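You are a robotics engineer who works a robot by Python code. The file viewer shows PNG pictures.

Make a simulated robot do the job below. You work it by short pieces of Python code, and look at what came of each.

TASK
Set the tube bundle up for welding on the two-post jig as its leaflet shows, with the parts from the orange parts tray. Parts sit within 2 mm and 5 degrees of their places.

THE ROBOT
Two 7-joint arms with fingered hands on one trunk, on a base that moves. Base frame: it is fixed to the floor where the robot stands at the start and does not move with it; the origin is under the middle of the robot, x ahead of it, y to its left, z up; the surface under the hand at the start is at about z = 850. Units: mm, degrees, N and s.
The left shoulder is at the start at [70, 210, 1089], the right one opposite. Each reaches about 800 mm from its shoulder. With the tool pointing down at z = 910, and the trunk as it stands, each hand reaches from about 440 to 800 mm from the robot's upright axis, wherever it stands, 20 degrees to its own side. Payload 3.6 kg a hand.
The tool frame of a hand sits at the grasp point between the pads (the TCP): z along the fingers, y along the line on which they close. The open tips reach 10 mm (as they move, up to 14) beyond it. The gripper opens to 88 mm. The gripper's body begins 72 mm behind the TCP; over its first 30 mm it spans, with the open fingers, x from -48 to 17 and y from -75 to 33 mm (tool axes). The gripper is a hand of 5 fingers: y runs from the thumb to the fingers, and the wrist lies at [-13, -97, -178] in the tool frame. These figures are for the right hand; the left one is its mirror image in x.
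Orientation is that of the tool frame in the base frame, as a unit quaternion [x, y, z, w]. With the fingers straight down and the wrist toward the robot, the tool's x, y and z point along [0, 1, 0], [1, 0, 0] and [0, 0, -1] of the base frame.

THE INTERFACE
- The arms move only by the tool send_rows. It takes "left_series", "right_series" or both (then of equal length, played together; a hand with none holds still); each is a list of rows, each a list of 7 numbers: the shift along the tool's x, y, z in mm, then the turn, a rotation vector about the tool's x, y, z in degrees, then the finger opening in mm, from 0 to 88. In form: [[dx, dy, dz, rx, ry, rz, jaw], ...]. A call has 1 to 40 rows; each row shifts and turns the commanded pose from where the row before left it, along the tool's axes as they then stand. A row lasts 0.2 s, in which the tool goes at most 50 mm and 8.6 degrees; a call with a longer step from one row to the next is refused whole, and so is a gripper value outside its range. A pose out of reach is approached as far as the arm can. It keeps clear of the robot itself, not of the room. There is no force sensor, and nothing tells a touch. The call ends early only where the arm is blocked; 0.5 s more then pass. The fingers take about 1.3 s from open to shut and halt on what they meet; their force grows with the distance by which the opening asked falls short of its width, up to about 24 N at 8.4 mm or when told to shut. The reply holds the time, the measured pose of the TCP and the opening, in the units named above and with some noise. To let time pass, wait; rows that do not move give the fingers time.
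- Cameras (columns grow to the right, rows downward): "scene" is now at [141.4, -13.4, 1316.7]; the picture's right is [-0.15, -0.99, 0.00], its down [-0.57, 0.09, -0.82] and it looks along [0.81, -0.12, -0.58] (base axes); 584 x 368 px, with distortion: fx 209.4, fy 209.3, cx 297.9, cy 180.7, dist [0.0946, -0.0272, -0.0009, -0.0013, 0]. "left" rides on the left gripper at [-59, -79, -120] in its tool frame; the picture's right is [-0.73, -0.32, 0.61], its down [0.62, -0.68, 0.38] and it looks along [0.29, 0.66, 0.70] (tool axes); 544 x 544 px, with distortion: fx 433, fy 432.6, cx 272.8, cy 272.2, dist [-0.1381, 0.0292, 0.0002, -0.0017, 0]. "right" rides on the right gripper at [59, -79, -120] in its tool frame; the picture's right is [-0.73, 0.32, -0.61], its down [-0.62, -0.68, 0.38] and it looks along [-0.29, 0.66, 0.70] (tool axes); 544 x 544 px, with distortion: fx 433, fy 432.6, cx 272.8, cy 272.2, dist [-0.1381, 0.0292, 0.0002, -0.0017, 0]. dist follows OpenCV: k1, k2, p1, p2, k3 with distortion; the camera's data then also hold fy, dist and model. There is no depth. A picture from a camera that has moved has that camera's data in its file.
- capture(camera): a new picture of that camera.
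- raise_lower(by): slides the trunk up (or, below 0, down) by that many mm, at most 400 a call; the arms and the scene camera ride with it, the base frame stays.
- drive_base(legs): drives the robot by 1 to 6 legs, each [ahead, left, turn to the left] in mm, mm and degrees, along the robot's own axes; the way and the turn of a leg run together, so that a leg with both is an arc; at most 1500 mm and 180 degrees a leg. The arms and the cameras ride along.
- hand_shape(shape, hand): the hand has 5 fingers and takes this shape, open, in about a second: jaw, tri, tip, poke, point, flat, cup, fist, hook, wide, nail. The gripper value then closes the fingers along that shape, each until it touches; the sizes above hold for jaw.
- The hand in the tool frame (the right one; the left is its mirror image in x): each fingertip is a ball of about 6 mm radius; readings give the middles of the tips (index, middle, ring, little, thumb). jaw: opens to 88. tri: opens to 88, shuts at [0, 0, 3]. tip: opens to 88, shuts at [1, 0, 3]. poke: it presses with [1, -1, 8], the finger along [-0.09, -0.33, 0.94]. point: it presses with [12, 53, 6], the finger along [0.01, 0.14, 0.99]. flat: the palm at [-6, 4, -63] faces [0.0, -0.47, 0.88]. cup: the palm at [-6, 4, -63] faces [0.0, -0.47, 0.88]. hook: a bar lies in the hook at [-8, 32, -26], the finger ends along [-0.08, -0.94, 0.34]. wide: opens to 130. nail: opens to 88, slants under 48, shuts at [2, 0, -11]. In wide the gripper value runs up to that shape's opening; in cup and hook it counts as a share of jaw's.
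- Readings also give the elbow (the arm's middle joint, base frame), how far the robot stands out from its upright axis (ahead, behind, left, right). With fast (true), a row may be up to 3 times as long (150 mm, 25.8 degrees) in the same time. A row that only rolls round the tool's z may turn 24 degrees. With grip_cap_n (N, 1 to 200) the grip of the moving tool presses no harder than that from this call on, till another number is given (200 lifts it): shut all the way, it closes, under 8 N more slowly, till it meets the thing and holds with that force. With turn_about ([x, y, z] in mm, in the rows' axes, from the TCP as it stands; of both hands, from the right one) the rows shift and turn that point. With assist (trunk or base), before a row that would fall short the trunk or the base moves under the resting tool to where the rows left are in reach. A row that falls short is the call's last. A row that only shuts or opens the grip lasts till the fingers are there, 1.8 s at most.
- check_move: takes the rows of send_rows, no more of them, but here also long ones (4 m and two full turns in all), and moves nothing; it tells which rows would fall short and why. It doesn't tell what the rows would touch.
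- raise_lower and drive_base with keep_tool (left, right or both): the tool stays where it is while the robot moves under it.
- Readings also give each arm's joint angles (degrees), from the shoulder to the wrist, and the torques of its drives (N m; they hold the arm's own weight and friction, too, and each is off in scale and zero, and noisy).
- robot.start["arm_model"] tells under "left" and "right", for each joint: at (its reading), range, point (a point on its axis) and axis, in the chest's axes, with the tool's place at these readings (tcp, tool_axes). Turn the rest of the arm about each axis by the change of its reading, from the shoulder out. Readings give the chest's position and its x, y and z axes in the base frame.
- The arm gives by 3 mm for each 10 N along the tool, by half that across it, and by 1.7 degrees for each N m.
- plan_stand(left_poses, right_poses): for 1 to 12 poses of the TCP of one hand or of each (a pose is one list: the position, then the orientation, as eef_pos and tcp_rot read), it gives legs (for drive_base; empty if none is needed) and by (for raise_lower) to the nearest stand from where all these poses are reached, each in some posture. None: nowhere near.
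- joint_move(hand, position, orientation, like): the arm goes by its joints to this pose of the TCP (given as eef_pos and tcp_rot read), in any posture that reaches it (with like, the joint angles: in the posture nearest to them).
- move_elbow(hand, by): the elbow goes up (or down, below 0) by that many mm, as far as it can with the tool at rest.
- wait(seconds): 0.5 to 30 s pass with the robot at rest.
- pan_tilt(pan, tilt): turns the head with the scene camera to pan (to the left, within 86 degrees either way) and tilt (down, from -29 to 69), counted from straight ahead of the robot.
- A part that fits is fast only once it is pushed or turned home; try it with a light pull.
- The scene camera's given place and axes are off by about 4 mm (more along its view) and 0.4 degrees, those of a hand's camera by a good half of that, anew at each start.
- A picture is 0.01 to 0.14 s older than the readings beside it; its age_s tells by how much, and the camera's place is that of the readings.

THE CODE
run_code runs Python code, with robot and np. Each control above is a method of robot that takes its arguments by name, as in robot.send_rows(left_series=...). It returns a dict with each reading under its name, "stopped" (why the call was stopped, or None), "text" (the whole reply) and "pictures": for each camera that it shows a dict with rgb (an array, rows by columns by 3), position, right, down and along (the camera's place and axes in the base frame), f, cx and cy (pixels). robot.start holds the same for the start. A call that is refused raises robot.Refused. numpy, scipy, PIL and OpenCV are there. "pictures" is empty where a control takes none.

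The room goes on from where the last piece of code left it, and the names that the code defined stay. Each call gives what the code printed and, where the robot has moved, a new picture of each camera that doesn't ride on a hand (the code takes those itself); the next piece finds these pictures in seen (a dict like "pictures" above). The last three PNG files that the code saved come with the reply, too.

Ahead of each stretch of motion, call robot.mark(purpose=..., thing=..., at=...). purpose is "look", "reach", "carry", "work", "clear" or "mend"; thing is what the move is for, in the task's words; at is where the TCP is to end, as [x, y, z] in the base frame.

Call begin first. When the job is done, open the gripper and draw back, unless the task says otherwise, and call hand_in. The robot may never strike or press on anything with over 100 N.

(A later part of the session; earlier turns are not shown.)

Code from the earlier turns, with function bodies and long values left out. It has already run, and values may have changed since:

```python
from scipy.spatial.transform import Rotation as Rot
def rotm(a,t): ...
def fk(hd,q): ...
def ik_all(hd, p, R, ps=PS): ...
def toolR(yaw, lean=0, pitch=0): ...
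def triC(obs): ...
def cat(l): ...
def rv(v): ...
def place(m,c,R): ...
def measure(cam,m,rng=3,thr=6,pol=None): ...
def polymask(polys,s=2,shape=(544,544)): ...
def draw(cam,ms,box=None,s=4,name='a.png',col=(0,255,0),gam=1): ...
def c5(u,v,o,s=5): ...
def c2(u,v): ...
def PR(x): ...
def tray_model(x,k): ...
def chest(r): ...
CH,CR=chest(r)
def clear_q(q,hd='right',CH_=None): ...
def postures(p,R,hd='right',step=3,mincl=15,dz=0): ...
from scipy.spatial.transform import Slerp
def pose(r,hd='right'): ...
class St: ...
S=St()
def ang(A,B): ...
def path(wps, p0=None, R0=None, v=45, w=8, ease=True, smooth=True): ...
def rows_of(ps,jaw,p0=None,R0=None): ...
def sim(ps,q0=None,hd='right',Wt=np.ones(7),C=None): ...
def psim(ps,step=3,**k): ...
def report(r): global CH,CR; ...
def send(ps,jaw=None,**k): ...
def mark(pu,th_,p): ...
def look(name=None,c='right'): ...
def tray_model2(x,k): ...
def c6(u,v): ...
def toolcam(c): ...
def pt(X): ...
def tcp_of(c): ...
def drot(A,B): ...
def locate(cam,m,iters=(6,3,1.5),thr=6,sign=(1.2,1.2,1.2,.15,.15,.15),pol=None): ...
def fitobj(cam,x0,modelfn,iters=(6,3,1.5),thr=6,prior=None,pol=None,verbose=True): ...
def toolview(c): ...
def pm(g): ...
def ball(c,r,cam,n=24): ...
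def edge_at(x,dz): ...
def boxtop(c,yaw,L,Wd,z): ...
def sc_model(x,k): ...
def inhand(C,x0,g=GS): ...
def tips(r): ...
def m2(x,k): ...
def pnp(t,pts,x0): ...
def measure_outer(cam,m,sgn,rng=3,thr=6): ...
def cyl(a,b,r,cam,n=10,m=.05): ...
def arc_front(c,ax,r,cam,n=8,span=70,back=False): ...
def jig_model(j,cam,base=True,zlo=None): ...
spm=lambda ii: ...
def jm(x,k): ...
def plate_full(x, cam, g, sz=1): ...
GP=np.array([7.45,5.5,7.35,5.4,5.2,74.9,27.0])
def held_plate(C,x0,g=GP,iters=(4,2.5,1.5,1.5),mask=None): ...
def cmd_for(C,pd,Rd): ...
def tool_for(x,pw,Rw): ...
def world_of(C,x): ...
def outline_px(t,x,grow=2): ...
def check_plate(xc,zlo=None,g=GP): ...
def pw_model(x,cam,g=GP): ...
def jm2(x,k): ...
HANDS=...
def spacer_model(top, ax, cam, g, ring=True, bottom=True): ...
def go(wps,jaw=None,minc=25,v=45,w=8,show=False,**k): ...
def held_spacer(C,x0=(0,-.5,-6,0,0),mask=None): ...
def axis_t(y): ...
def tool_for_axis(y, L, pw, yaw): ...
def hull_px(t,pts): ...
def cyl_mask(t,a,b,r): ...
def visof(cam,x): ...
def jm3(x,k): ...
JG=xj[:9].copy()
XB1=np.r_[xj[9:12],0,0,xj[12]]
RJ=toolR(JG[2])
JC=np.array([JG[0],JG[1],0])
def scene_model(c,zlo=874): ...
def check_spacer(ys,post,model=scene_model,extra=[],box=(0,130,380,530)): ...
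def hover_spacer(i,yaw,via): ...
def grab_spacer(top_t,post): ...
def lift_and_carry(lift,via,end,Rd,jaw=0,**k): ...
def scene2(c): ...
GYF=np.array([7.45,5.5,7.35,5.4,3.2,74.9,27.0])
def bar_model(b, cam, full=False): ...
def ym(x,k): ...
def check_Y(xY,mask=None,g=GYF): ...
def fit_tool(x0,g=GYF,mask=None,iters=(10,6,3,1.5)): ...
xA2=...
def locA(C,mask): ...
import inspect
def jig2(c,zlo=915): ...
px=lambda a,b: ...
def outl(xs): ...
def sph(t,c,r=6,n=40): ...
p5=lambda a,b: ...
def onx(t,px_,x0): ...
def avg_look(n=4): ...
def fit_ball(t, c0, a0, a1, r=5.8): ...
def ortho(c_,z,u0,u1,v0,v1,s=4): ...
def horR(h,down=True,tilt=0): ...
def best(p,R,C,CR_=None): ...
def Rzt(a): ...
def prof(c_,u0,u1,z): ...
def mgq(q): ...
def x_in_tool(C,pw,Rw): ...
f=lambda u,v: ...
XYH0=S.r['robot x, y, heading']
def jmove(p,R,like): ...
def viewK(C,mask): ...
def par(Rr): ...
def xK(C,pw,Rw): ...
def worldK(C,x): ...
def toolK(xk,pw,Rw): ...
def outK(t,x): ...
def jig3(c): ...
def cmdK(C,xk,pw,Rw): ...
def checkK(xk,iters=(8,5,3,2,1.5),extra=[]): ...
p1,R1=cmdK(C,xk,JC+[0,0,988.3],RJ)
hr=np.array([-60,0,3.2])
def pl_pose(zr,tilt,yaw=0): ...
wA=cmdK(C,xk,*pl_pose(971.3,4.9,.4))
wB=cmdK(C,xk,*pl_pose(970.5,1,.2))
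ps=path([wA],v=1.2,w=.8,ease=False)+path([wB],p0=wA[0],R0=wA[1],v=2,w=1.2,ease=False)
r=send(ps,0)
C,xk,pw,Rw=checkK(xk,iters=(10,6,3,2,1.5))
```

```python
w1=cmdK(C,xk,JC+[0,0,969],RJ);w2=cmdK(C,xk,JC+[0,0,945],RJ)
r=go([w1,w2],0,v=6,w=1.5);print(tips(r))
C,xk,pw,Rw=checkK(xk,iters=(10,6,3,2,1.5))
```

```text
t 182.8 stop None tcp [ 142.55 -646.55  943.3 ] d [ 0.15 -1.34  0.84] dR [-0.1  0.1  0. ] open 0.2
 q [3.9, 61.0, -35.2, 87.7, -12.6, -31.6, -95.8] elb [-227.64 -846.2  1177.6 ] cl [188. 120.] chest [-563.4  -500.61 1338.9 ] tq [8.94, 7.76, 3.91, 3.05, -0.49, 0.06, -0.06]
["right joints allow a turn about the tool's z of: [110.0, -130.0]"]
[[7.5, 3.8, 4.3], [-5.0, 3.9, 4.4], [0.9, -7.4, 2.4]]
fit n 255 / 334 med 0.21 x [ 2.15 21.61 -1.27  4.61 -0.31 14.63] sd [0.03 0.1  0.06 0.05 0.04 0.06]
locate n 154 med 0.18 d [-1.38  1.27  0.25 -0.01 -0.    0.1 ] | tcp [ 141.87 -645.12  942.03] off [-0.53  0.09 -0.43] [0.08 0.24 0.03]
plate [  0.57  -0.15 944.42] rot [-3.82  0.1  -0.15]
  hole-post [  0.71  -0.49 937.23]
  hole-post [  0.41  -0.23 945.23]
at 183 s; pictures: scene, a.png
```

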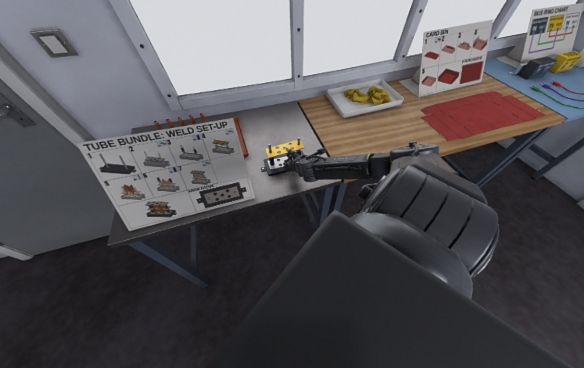

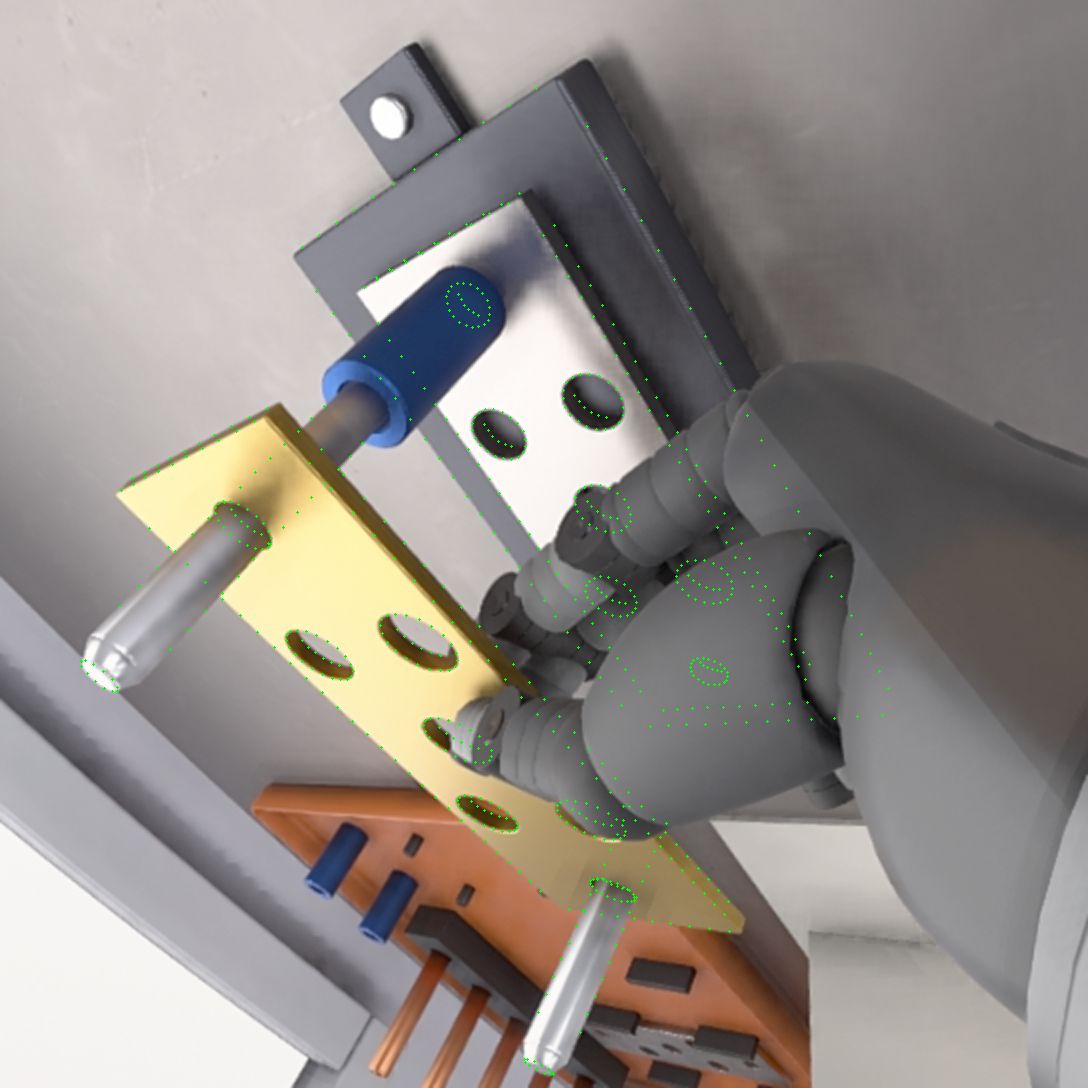

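```python
w2=cmdK(C,xk,JC+[0,0,915],rotm([1,0,0],np.radians(-1.5))@RJ)
print(np.round([(w2[0]+w2[1]@a)[2] for a in([-48,33,-102],[17,33,-102],[7,22,-28],[-13,-97,-178])]))
r=go([w2],0,v=7,w=1.5)
C,xk,pw,Rw=checkK(xk,iters=(10,6,3,2,1.5))
assert abs(pw[2]-914.8)<2.5
back=S.p-S.R[:,2]*70*[1,1,0]+[0,0,4]
mark('clear','yellow baffle',back)
r=send([(S.p,S.R)],14);print(tips(r))
r=go([(back,None)],14,v=20)
C=avg_look();C.mask=polymask([HANDS])
XY1=np.r_[XB1[:2],914.8,XB1[3:]]
def jig4(c):
    c.vis=visof(c,XB1);return cat([jig_model(JG,c,zlo=919)])
_=draw(C,[],None,2,'b.png',gam=.7);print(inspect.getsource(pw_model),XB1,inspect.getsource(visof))
```

```text
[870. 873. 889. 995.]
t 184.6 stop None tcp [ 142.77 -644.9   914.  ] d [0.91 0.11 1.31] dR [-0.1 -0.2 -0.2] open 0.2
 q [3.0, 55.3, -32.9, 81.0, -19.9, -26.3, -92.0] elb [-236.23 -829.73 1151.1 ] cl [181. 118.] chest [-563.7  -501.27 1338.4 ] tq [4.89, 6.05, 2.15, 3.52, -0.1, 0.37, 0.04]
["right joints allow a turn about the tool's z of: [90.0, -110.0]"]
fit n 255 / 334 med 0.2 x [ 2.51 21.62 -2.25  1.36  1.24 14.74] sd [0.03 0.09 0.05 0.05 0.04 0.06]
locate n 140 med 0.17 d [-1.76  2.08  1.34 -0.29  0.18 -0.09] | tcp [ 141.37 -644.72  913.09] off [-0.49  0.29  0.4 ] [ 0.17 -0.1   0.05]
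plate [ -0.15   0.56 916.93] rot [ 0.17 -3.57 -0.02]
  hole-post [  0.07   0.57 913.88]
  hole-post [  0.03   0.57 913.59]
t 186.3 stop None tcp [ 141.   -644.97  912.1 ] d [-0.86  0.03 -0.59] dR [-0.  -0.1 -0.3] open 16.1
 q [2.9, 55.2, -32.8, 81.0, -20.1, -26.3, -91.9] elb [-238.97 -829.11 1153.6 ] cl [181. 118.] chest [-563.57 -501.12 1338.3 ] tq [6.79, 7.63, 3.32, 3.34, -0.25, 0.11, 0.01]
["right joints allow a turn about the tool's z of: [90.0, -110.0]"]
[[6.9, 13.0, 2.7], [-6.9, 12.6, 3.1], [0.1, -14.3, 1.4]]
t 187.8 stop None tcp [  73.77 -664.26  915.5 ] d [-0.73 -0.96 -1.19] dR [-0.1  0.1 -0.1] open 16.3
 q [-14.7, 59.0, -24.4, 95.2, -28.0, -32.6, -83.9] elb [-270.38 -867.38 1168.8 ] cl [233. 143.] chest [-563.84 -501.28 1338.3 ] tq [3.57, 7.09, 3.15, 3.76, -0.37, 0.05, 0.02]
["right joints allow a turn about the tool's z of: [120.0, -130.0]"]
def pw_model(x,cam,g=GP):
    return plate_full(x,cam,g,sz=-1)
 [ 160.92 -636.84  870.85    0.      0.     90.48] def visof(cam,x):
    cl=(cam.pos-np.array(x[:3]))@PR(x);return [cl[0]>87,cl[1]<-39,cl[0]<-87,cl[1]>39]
at 188 s; pictures: scene, a.png, b.png
```

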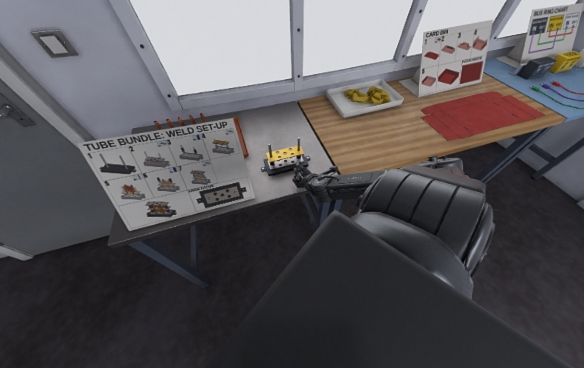

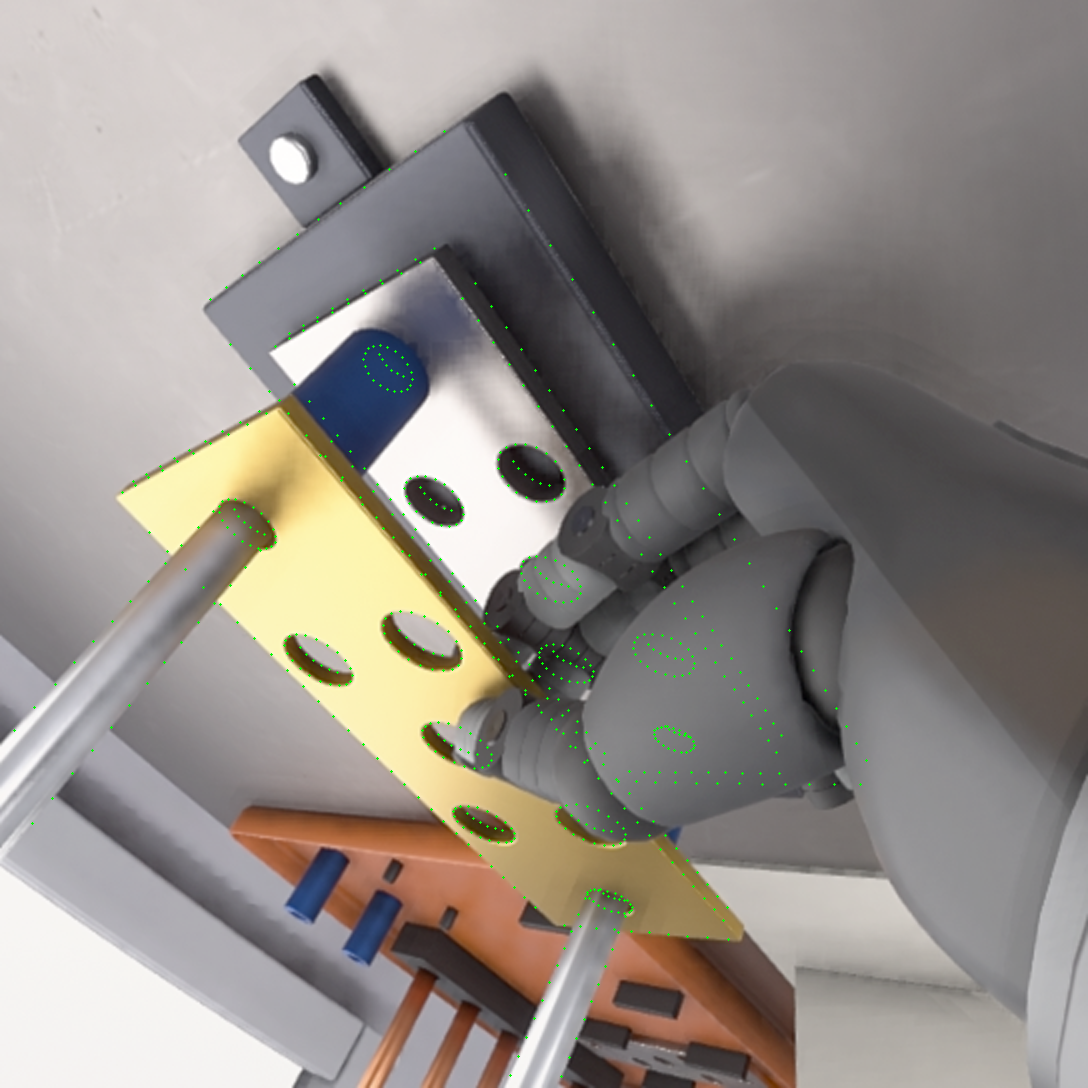

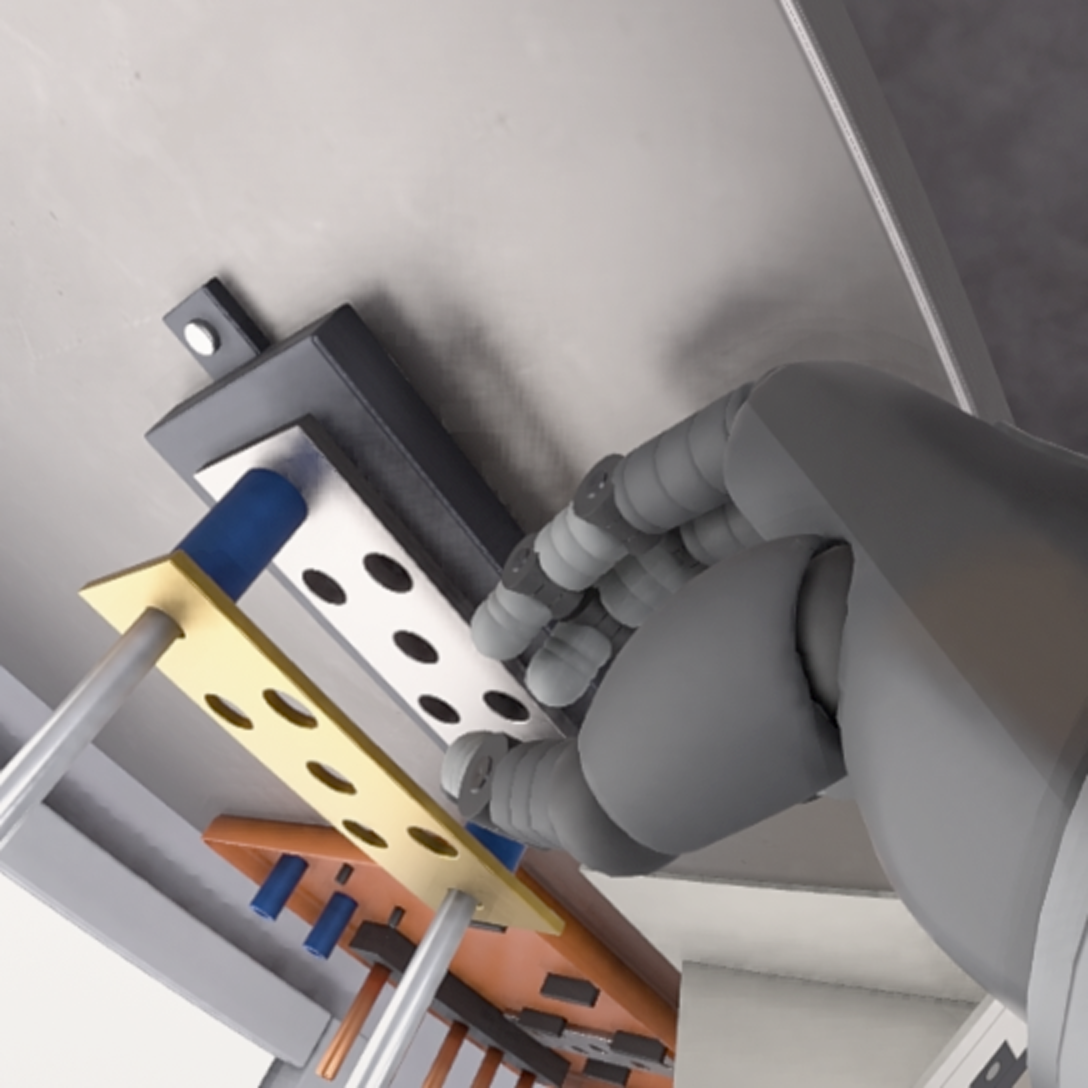

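```python
HS16=[(219,385),(226,368),(245,364),(284,368),(290,345),(275,354),(262,345),(262,328),(240,330),(234,315),(250,280),(282,250),(300,226),(366,192),(376,182),(420,176),(544,200),(544,544),(490,490),(425,400),(400,402),(340,428),(318,440),(288,436),(262,418),(232,404)]
C.mask=polymask([HS16])
def jigT(c,xb,xy):
    c.vis=visof(c,xb);m1=pw_model(xb,c);c.vis=visof(c,xy);m2=pw_model(xy,c,GYF)
    return jig_model(JG,c,zlo=919),m1,m2
XY1=np.array([JC[0],JC[1],915.0,0,0,90.46])
locate(C,lambda c:cat(list(jigT(c,XB1,XY1))),thr=4,iters=(6,3,2,1.5),sign=(3,3,3,.3,.3,.3))
def mY(x): C.vis=visof(C,x);return pw_model(x,C,GYF)
def mB(x): C.vis=visof(C,x);return pw_model(x,C)
xy=fitobj(C,XY1,mY,iters=(3,2,1.5),thr=4);xb=fitobj(C,XB1,mB,iters=(3,2,1.5),thr=4)
_=draw(C,[jig_model(JG,C,zlo=919),mY(xy),mB(xb)],(0,130,300,544),4,'a.png',gam=.7)
```

```text
locate n 561 med 0.41 d [-3.98 -3.89  7.96 -1.44  0.59 -0.67] | tcp [  79.32 -663.23  911.73] off [ 4.82  0.07 -4.96] [ 0.62 -0.48  1.14]
fit n 310 / 334 med 0.2 x [ 165.66 -634.65  913.57   -0.83   -0.63   91.59] sd [0.18 0.08 0.07 0.05 0.04 0.1 ]
fit n 196 / 334 med 0.1 x [ 166.18 -634.11  867.54   -0.73   -0.54   91.57] sd [0.19 0.1  0.12 0.07 0.08 0.11]
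at 188 s; pictures: a.png
```

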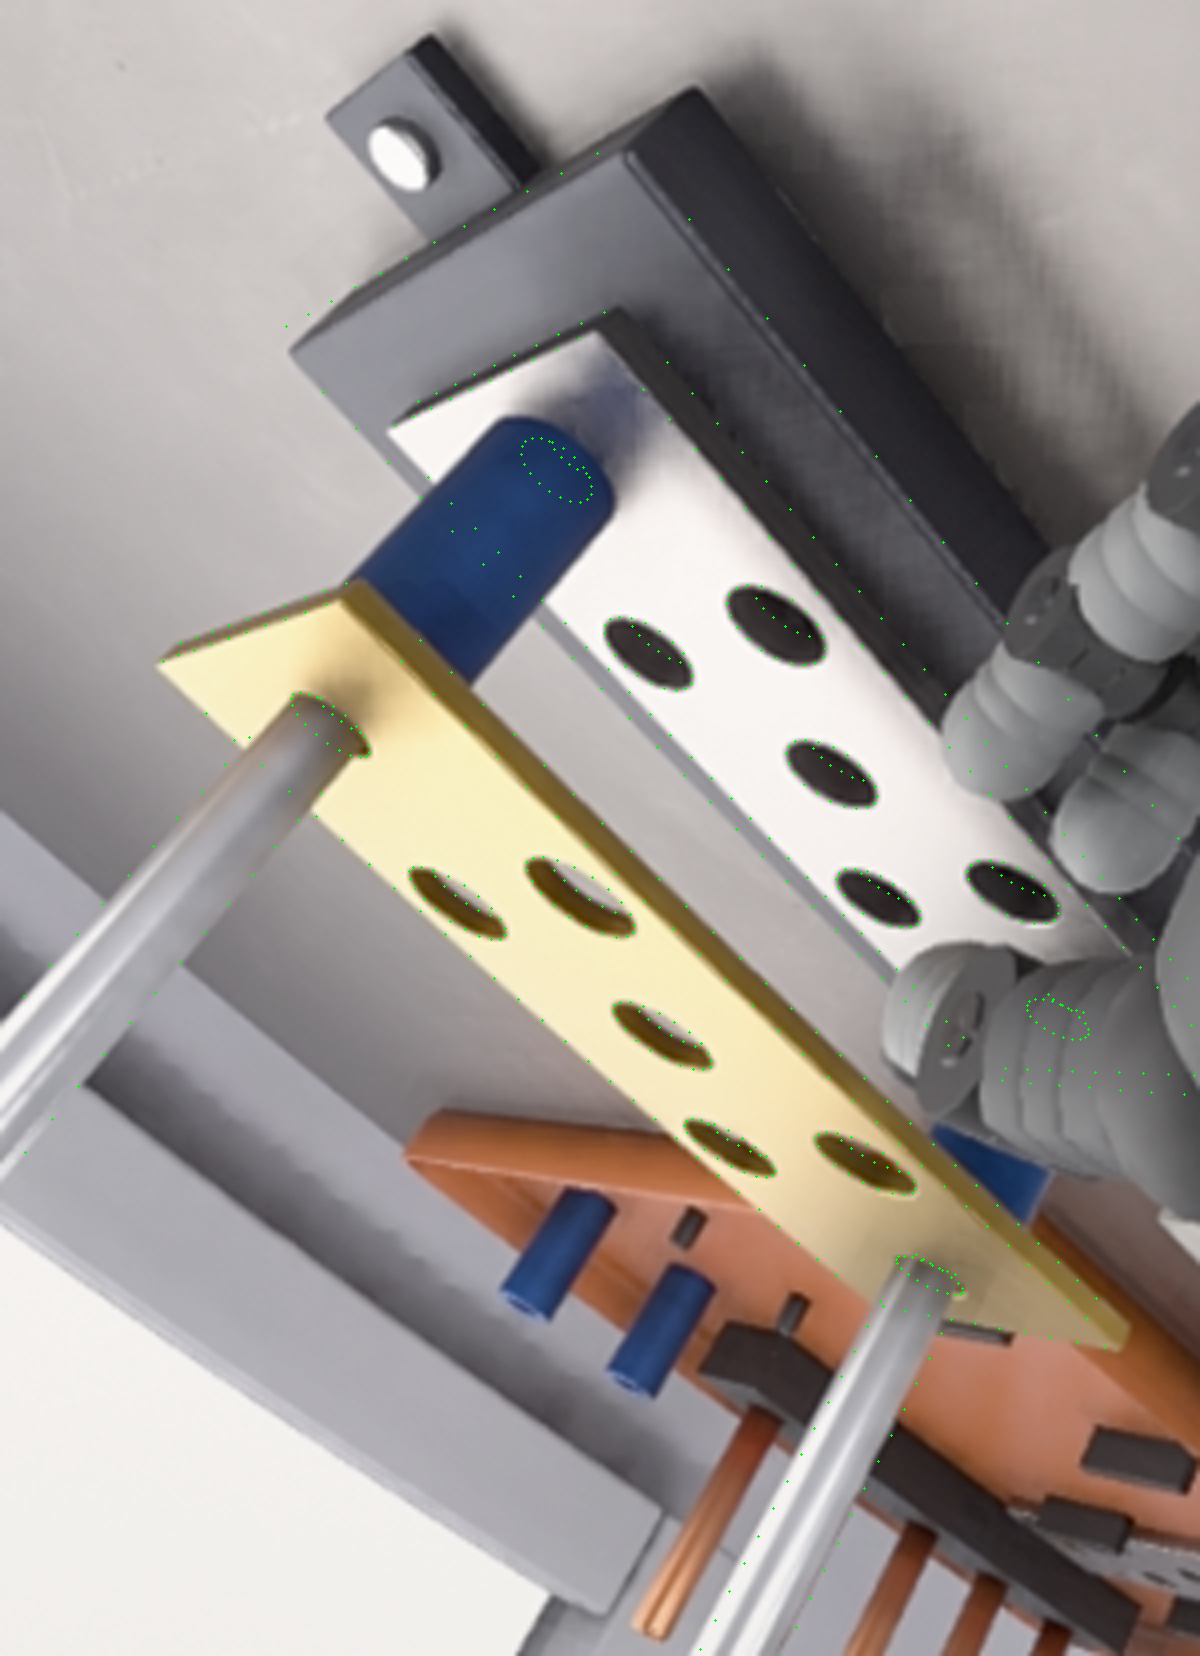

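```python
Rb=PR(xb);print('baffle in sheet frame',(xy[:3]-xb[:3])@Rb,np.degrees(Rot.from_matrix(Rb.T@PR(xy)).as_rotvec()))
def fit_t(x,g,t0):
    def m(y):
        C.vis=[0,0,1,1];g2=np.array(g,float);g2[4]=y[6];return plate_full(y[:6],C,g2,sz=-1)
    return fitobj(C,np.r_[x,t0],m,iters=(3,2,1.5),thr=4),m
print(visof(C,xy))
for t0 in(3.2,4.2):ya,ma=fit_t(xy,GYF,t0)
for t0 in(5.2,6.2):yb,mb=fit_t(xb,GP,t0)
_=draw(C,[ma(ya),mb(yb)],(30,195,190,350),10,'a.png',gam=.6)
```

```text
baffle in sheet frame [-0.09 -0.05 46.04] [-0.1  -0.09  0.02]
[np.False_, np.False_, np.True_, np.True_]
fit n 315 / 334 med 0.15 x [ 166.04 -634.46  913.51   -0.71   -0.67   91.72    3.63] sd [0.18 0.08 0.06 0.04 0.04 0.09 0.04]
fit n 315 / 334 med 0.15 x [ 166.03 -634.47  913.51   -0.71   -0.67   91.71    3.63] sd [0.18 0.08 0.06 0.04 0.04 0.09 0.04]
fit n 215 / 334 med 0.14 x [ 166.51 -633.92  867.35   -0.75   -0.59   91.62    6.31] sd [0.19 0.1  0.11 0.07 0.08 0.12 0.09]
fit n 215 / 334 med 0.13 x [ 166.44 -633.95  867.39   -0.76   -0.63   91.67    7.41] sd [0.21 0.11 0.13 0.07 0.08 0.12 0.09]
at 188 s; pictures: a.png
```

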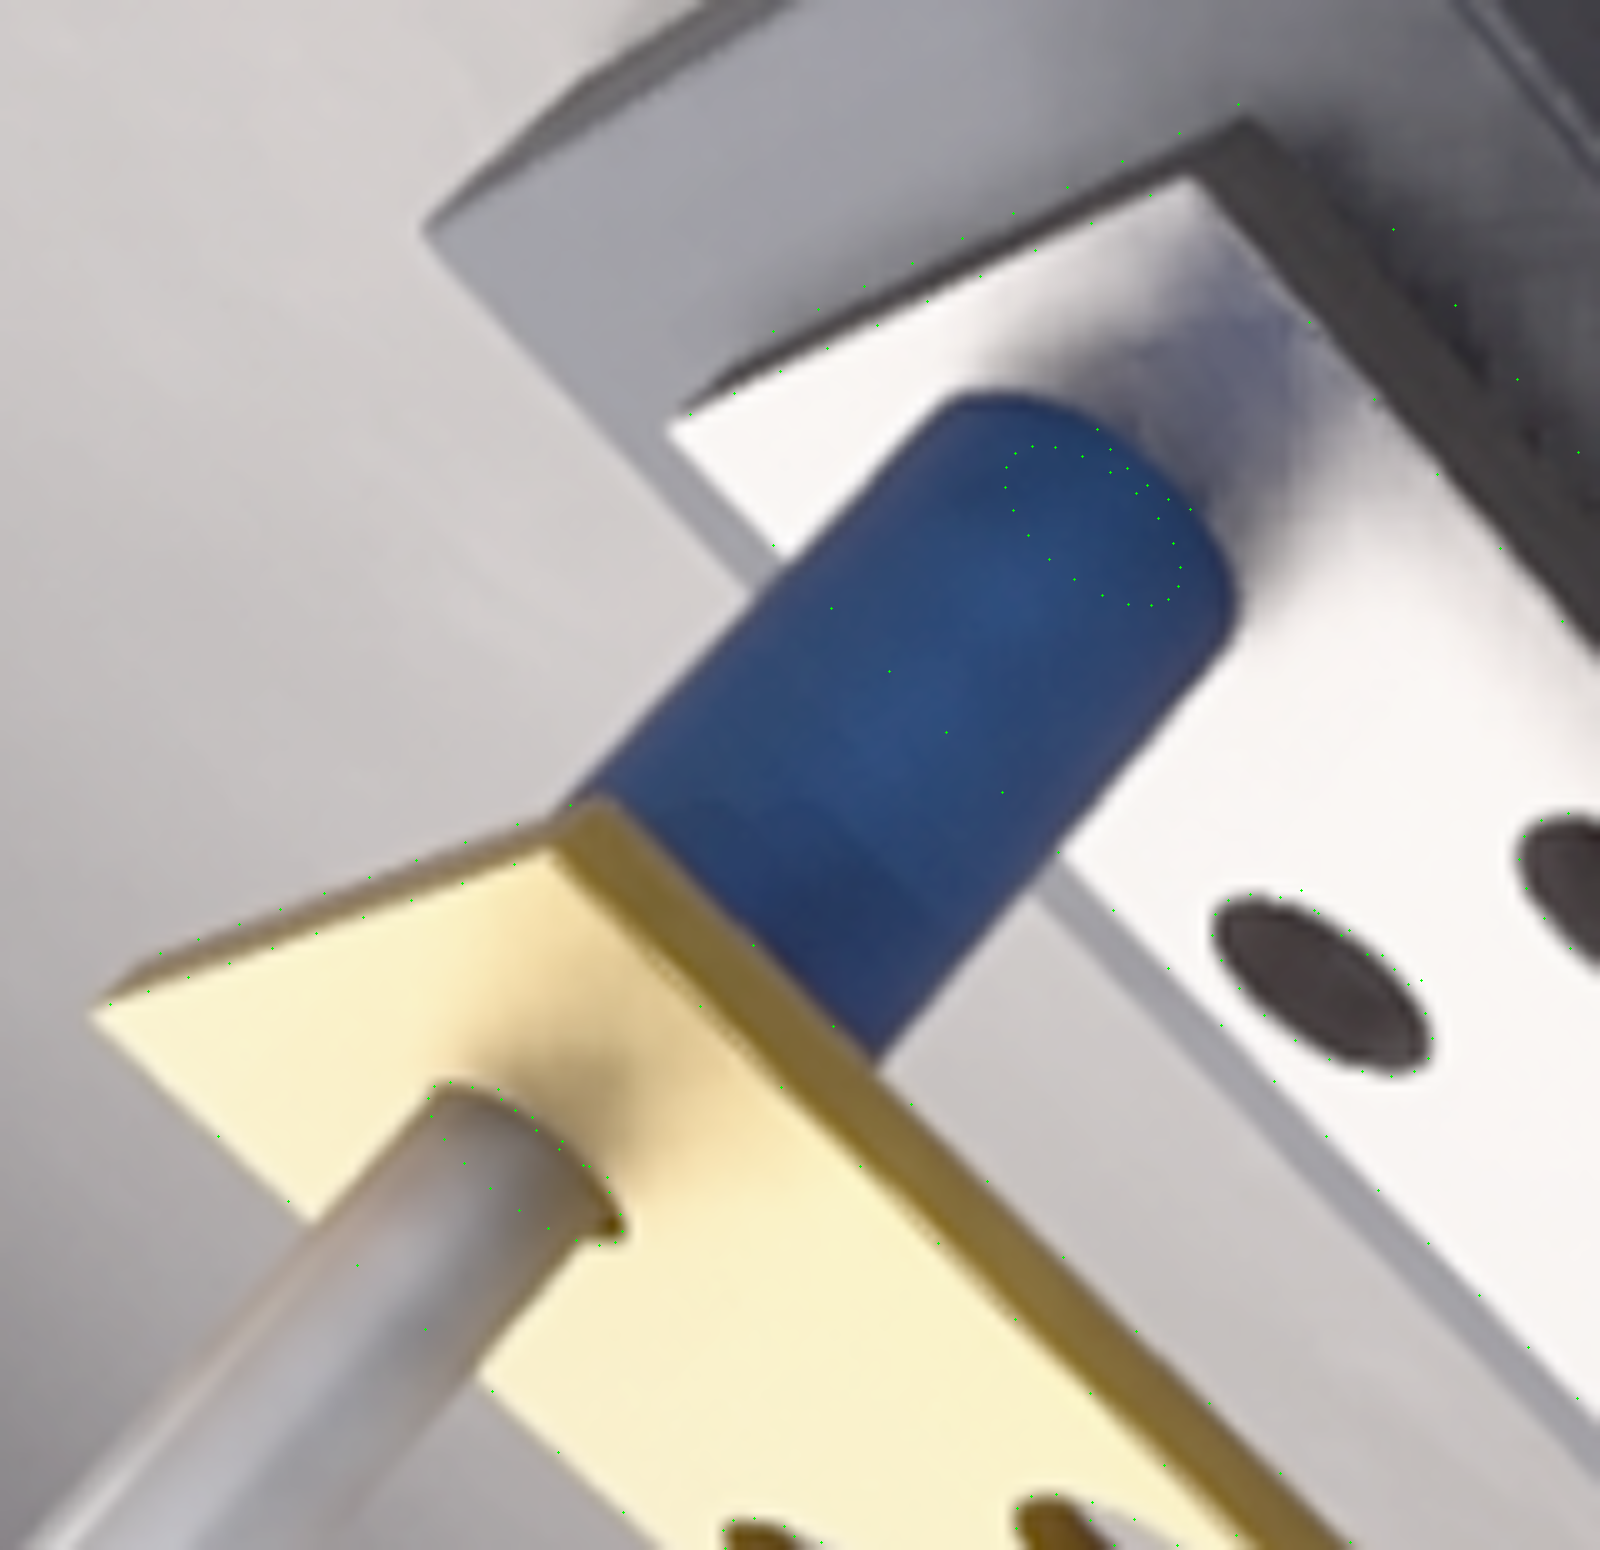

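```python
GYF=np.array(GYF);GYF[4]=3.8;GP=np.array(GP);GP[4]=5.8
XY1=XB1+np.array([0,0,46.0,0,0,0])
fw=np.r_[CR[:2,0]/np.linalg.norm(CR[:2,0]),0]*400
pA=np.array([-40,-720,1030.]);psA=path([((20,-685,945),None),(pA,None)]);qa=psim(psA,2)
pV=np.array([320,-540,1060.]);pB=pV-fw;RB=toolR(55);print(pB)
o=ik_all('right',CR.T@(pB-CH),CR.T@RB);Q,E,Wr,mg=o
i=np.argmin(np.abs(Q-[90,105,-118,106,93,-37,0]).sum(1));qB=Q[i];print(np.round(qB),CR@E[i]+CH+fw,clear_q(qB,'right',CH+fw))
for s in np.linspace(0,1,9):
    t_,R_,pts_,_=fk('right',qa+(qB-qa)*s);print(np.round(CR@t_+CH),np.round((CR@R_)[:,2],2),np.round(CR@pts_[5]+CH),np.round(CR@pts_[3]+CH))
print([np.round(clear_q(qB,'right',CH+fw*s)) for s in(0,.25,.5,.75,1)])
TB=np.array([(472.4,-152.5),(472.6,-198.3),(474.0,-243.8),(474.5,-289.5),(476.5,-335.9)])
for tb in TB:
    ps=path([((400,-420,1030),toolR(58)),((tb[0]-10,tb[1]-15,1000),toolR(60)),((*tb,950),toolR(60))],p0=pV,R0=RB);o=sim(ps,q0=qB,C=CH+fw);print(tb,np.round(o[-1][0]),max(a[1] for a in o).round(1),np.round(np.min([a[2] for a in o],0)))
```

```text
0 [  58. -669.  923.] [-19.  61. -22.  99. -30. -34. -82.] err 0.0 cl [248. 147.] elb [-279. -880. 1178.]
2 [   2. -694.  962.] [-43.  71. -10. 114. -35. -43. -69.] err 0.0 cl [315. 183.] elb [-286. -915. 1242.]
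4 [ -36. -717. 1020.] [ -65.   49.   23.  128.  -19.  -33. -103.] err 0.0 cl [377. 230.] elb [-407. -932. 1231.]
5 [ -40. -720. 1030.] [ -65.   45.   26.  130.  -13.  -32. -111.] err 0.0 cl [386. 237.] elb [-426. -929. 1226.]
min clearance [248. 147.] max err 0.0
[ -18.95 -752.4  1060.  ]
[  93.  114. -110.  108.  107.  -43.  -41.] [  14.95 -730.86 1323.23] (np.float64(157.9119113104327), np.float64(87.03801144988869))
[ -40. -720. 1030.] [0.96 0.26 0.08] [-223. -752. 1112.] [-426. -929. 1226.]
[ -23. -619. 1005.] [ 0.96  0.27 -0.03] [-186. -688. 1105.] [-353. -912. 1192.]
[ -16. -550.  998.] [ 0.93  0.31 -0.18] [-153. -642. 1117.] [-284. -892. 1193.]
[  -6. -528.  999.] [ 0.89  0.28 -0.36] [-120. -621. 1139.] [-231. -878. 1224.]
[  13. -553. 1008.] [ 0.84  0.13 -0.53] [ -87. -627. 1168.] [-204. -876. 1270.]
[  31. -613. 1027.] [ 0.74 -0.1  -0.66] [ -58. -661. 1203.] [-206. -886. 1317.]
[  33. -683. 1050.] [ 0.54 -0.29 -0.79] [ -41. -716. 1236.] [-233. -906. 1349.]
[  12. -738. 1063.] [ 0.26 -0.28 -0.92] [ -45. -782. 1253.] [-278. -928. 1352.]
[ -19. -753. 1061.] [ 0. -0. -1.] [ -65. -840. 1238.] [-325. -943. 1323.]
[array([395., 236.]), array([310., 160.]), array([234., 103.]), array([178.,  94.]), array([158.,  87.])]
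[ 472.4 -152.5] [  75.   34. -106.   50.  111.  -27.  -23.] 0.0 [97. 78.]
[ 472.6 -198.3] [  75.   41. -108.   57.  113.  -25.  -25.] 0.0 [105.  78.]
[ 474.  -243.8] [  75.   48. -108.   61.  116.  -25.  -31.] 0.0 [109.  77.]
[ 474.5 -289.5] [  75.   54. -108.   64.  122.  -25.  -38.] 0.1 [111.  76.]
[ 476.5 -335.9] [  74.   59. -108.   64.  128.  -27.  -48.] 0.1 [111.  73.]
at 188 s; pictures: none, as the robot has not moved
```

```python
mark('reach','copper tube',[476.5,-335.9,950])
pA=np.array([-30,-790,1020.]);RA=rotm([0,1,0],np.radians(22))@horR(5)
wps=[((30,-700,945),Slerp([0,1],Rot.from_matrix([S.R,RA]))(.35).as_matrix()),(pA,RA)]
qa=psim(path(wps),2)
for s in np.linspace(0,1,9):
    t_,R_,pts_,_=fk('right',qa+(qB-qa)*s);print(np.round(CR@t_+CH),np.round((CR@R_)[:,2],2))
r=go(wps,30)
r=jmove(pB,RB,qB)
assert np.abs(np.array(r['right_joint angles'])-qB).max()<15
CH0,CR0=CH.copy(),CR.copy()
r=robot.drive_base(legs=[[400,0,0]]);pS=S.p.copy();report(r)
Rd=CR@CR0.T;Rd=Rzt(np.degrees(np.arctan2(Rd[1,0],Rd[0,0])))
S.p=CH+Rd@(pS-CH0);S.p[2]=pS[2];S.R=Rd@S.R;report(r);print(r['robot x, y, heading'],XYH0)
C=look('b.png')
```

```text
0 [  59. -674.  925.] [-18.  64. -24. 100. -23. -35. -83.] err 0.0 cl [250. 152.] elb [-270. -884. 1191.]
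2 [   9. -725.  965.] [-43.  98. -20. 117. -17. -43. -49.] err 0.0 cl [321. 213.] elb [-198. -881. 1343.]
4 [ -26. -781. 1012.] [-26. 120. -49. 126. -24. -33. -22.] err 0.0 cl [386. 287.] elb [-184. -837. 1452.]
5 [ -30. -790. 1020.] [-23. 122. -52. 126. -25. -30. -19.] err 0.0 cl [395. 299.] elb [-189. -835. 1465.]
min clearance [250. 152.] max err 0.0
[ -30. -790. 1020.] [ 0.92  0.09 -0.37]
[  -2. -841. 1053.] [ 0.94 -0.21 -0.27]
[   4. -885. 1073.] [ 0.85 -0.47 -0.24]
[  -5. -914. 1077.] [ 0.68 -0.67 -0.3 ]
[ -19. -923. 1068.] [ 0.49 -0.76 -0.44]
[ -31. -907. 1052.] [ 0.3  -0.72 -0.62]
[ -35. -870. 1040.] [ 0.15 -0.57 -0.81]
[ -31. -816. 1040.] [ 0.06 -0.31 -0.95]
[ -19. -753. 1061.] [ 0. -0. -1.]
t 189.7 stop None tcp [ -30.04 -788.37 1019.6 ] d [-0.04  1.63 -0.4 ] dR [0.2 0.3 0.1] open 30.9
 q [-23.4, 122.9, -51.9, 126.4, -26.9, -30.3, -17.9] elb [-188.65 -831.14 1466.3 ] cl [397. 300.] chest [-564.05 -501.37 1339.6 ] tq [5.23, 7.18, 0.33, 0.71, -0.04, -0.16, 0.08]
["right joints allow a turn about the tool's z of: [20.0, -60.0]"]
t 193.0 stop None tcp [ -18.18 -753.98 1061.9 ] d [ 0.76 -1.58  1.9 ] dR [ 0.  0. -0.] open 30.9
 q [86.3, 113.7, -105.8, 108.8, 110.3, -40.2, -42.1] elb [-324.8  -942.37 1333.3 ] cl [396. 237.] chest [-563.35 -501.17 1336.4 ] tq [1.17, 0.6, 3.84, 0.9, 0.27, 0.32, 0.06]
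t 196.2 stop None tcp [ 318.99 -542.86 1059.9 ] d [337.94 209.54  -0.1 ] dR [ 0.  0. -0.] open 30.9
 q [86.2, 113.6, -105.8, 108.8, 110.3, -40.2, -42.1] elb [  14.35 -730.31 1330.7 ] cl [157.  86.] chest [-226.53 -289.22 1335.5 ] tq [0.31, 0.33, 3.98, 1.19, 0.21, 0.33, 0.01]
t 196.2 stop None tcp [ 318.99 -542.86 1059.9 ] d [ 1.3  -2.01 -0.1 ] dR [0. 0. 0.] open 30.9
 q [86.2, 113.6, -105.8, 108.8, 110.3, -40.2, -42.1] elb [  14.35 -730.31 1330.7 ] cl [157.  86.] chest [-226.53 -289.22 1335.5 ] tq [0.31, 0.33, 3.98, 1.19, 0.21, 0.33, 0.01]
[289.9, -441.4, 72.4] [292.2, -437.7, 72.5]
at 196 s; pictures: scene, b.png
```

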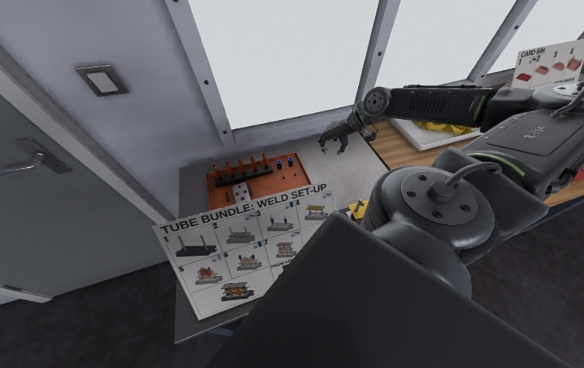

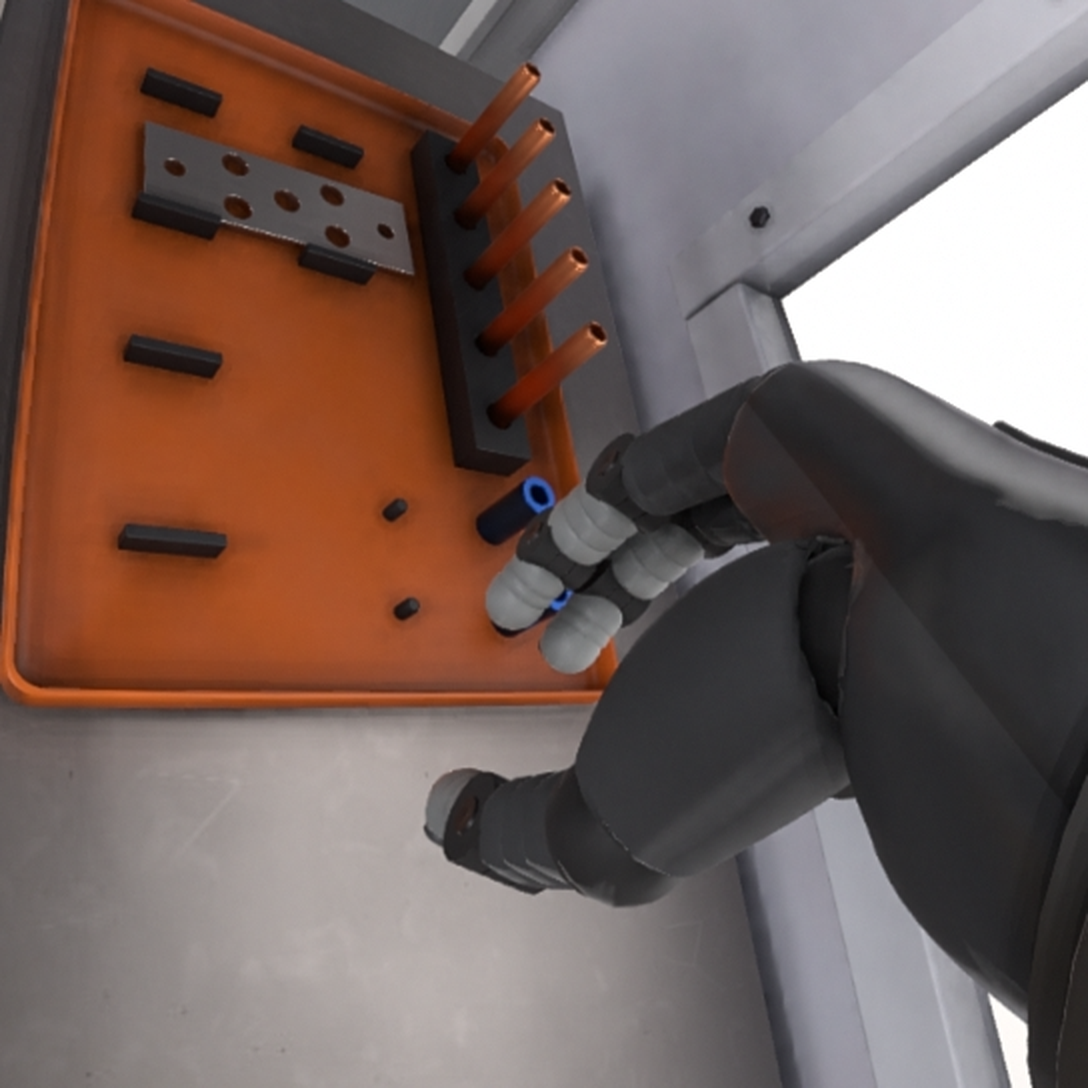

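```python
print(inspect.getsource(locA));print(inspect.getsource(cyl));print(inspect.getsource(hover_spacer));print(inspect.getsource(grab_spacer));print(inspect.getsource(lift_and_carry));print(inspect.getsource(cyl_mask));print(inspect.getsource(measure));print(xA2)
C=avg_look();C.mask=polymask([HANDS])
def mA(c): c.vis=visof(c,xA2);return pw_model(xA2,c)
locate(C,mA,thr=4,iters=(5,3,2,1.5));CT0=C
pv,Rv=tcp_of(C);off=pv-S.p
r=go([((410,-420,1025),toolR(58)),(np.r_[TB[4],978.5]-off,toolR(60))],28)
print(tips(r))
C=avg_look();C.mask=polymask([HANDS]);CT1=C
_=draw(C,[np.array([[*tb,956.5] for tb in TB]),np.array([[*tb,876] for tb in TB]),mA(C)],None,2,'a.png',gam=.7)
```

```text
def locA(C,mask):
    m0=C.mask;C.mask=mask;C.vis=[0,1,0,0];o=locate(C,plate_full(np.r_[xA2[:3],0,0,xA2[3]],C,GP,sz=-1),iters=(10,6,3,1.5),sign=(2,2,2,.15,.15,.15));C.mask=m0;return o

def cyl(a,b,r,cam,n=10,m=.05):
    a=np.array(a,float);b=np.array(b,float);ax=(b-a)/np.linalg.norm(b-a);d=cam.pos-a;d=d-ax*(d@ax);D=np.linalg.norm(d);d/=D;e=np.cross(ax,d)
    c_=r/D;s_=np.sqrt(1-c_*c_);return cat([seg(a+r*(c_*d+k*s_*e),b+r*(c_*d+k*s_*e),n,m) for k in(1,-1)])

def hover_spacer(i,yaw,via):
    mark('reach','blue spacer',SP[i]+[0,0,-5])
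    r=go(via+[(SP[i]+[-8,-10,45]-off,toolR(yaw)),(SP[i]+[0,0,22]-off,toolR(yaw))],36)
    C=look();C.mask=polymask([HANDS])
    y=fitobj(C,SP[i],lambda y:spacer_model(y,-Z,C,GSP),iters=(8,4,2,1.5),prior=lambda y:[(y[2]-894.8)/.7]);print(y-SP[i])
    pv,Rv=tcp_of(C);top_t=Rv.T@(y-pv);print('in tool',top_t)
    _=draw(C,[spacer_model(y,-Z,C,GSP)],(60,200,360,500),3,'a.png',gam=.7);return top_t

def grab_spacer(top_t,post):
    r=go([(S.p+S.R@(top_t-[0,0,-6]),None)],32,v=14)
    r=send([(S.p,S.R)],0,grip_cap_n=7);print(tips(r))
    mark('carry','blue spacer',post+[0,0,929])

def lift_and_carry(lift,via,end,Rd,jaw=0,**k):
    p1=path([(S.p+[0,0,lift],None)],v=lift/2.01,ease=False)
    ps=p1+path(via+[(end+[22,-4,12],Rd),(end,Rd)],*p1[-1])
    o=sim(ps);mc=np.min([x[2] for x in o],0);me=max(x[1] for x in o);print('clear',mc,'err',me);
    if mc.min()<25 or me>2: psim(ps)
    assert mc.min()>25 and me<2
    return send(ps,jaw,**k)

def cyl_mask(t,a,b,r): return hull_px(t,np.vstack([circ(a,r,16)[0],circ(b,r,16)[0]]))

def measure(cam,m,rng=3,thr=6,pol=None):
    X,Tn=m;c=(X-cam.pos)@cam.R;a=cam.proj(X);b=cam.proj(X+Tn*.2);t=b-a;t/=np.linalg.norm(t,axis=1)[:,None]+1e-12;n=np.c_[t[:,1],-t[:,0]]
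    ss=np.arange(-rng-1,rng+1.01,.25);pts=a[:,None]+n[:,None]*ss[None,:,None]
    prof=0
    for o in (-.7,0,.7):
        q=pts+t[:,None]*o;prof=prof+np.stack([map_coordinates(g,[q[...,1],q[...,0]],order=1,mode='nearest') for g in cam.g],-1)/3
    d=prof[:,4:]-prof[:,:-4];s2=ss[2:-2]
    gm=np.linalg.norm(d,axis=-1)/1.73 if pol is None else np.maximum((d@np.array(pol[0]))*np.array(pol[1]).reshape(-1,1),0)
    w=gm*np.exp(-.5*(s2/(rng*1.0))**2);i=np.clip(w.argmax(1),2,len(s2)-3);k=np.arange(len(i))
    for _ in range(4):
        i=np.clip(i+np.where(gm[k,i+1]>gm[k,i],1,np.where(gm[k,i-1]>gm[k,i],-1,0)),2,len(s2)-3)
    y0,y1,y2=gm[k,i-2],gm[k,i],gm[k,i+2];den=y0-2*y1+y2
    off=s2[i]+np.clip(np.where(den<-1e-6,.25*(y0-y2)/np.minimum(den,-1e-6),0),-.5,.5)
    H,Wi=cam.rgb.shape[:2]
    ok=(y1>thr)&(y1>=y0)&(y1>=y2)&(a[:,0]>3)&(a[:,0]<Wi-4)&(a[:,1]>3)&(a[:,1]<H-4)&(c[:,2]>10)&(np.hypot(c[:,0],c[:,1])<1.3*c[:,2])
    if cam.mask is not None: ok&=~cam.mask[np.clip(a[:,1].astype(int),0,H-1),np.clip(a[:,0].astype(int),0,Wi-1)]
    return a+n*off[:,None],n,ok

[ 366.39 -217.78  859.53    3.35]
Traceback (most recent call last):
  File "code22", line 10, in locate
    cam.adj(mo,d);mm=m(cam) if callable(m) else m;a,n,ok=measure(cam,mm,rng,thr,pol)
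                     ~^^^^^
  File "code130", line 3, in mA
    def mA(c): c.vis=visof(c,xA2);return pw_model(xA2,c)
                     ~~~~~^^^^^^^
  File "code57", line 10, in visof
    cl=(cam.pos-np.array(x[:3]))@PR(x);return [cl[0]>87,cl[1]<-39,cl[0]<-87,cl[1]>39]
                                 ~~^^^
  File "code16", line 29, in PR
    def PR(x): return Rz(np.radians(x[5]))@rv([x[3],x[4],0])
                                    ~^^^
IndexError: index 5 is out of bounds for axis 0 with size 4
at 196 s; pictures: none, as the robot has not moved
```

```python
XA=np.r_[xA2[:3],0,0,xA2[3]]
def mA(c): c.vis=visof(c,XA);return pw_model(XA,c)
locate(C,mA,thr=4,iters=(5,3,2,1.5));CT0=C
pv,Rv=tcp_of(C);off=pv-S.p
r=go([((410,-420,1025),toolR(58)),(np.r_[TB[4],978.5]-off,toolR(60))],28)
print(tips(r))
C=avg_look();C.mask=polymask([HANDS]);CT1=C
_=draw(C,[np.array([[*tb,956.5] for tb in TB]),np.array([[*tb,876] for tb in TB]),mA(C)],None,2,'a.png',gam=.7)
_=draw(C,[],(130,260,300,420),9,'b.png',gam=.7)
```

```text
locate n 275 med 0.25 d [-0.46 -1.37 -1.01 -0.05 -0.1   0.  ] | tcp [ 317.   -540.27 1060.32] off [-0.69  0.58  0.32] [0.09 0.11 0.05]
t 198.4 stop None tcp [ 476.19 -338.94  978.2 ] d [-1.   -2.46  0.02] dR [ 0.1  0.2 -0.1] open 28.3
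 q [76.7, 62.7, -104.8, 68.8, 120.3, -30.8, -40.8] elb [ 214.53 -567.55 1291.8 ] cl [123. 177.] chest [-226.74 -290.09 1334.  ] tq [13.31, 1.12, 3.27, 0.61, 0.12, 0.38, 0.14]
["right joints allow a turn about the tool's z of: [0.0, -40.0]"]
[[5.9, 20.2, 3.2], [-6.2, 19.8, 3.4], [0.6, -19.8, 1.6]]
at 198 s; pictures: scene, a.png, b.png
```

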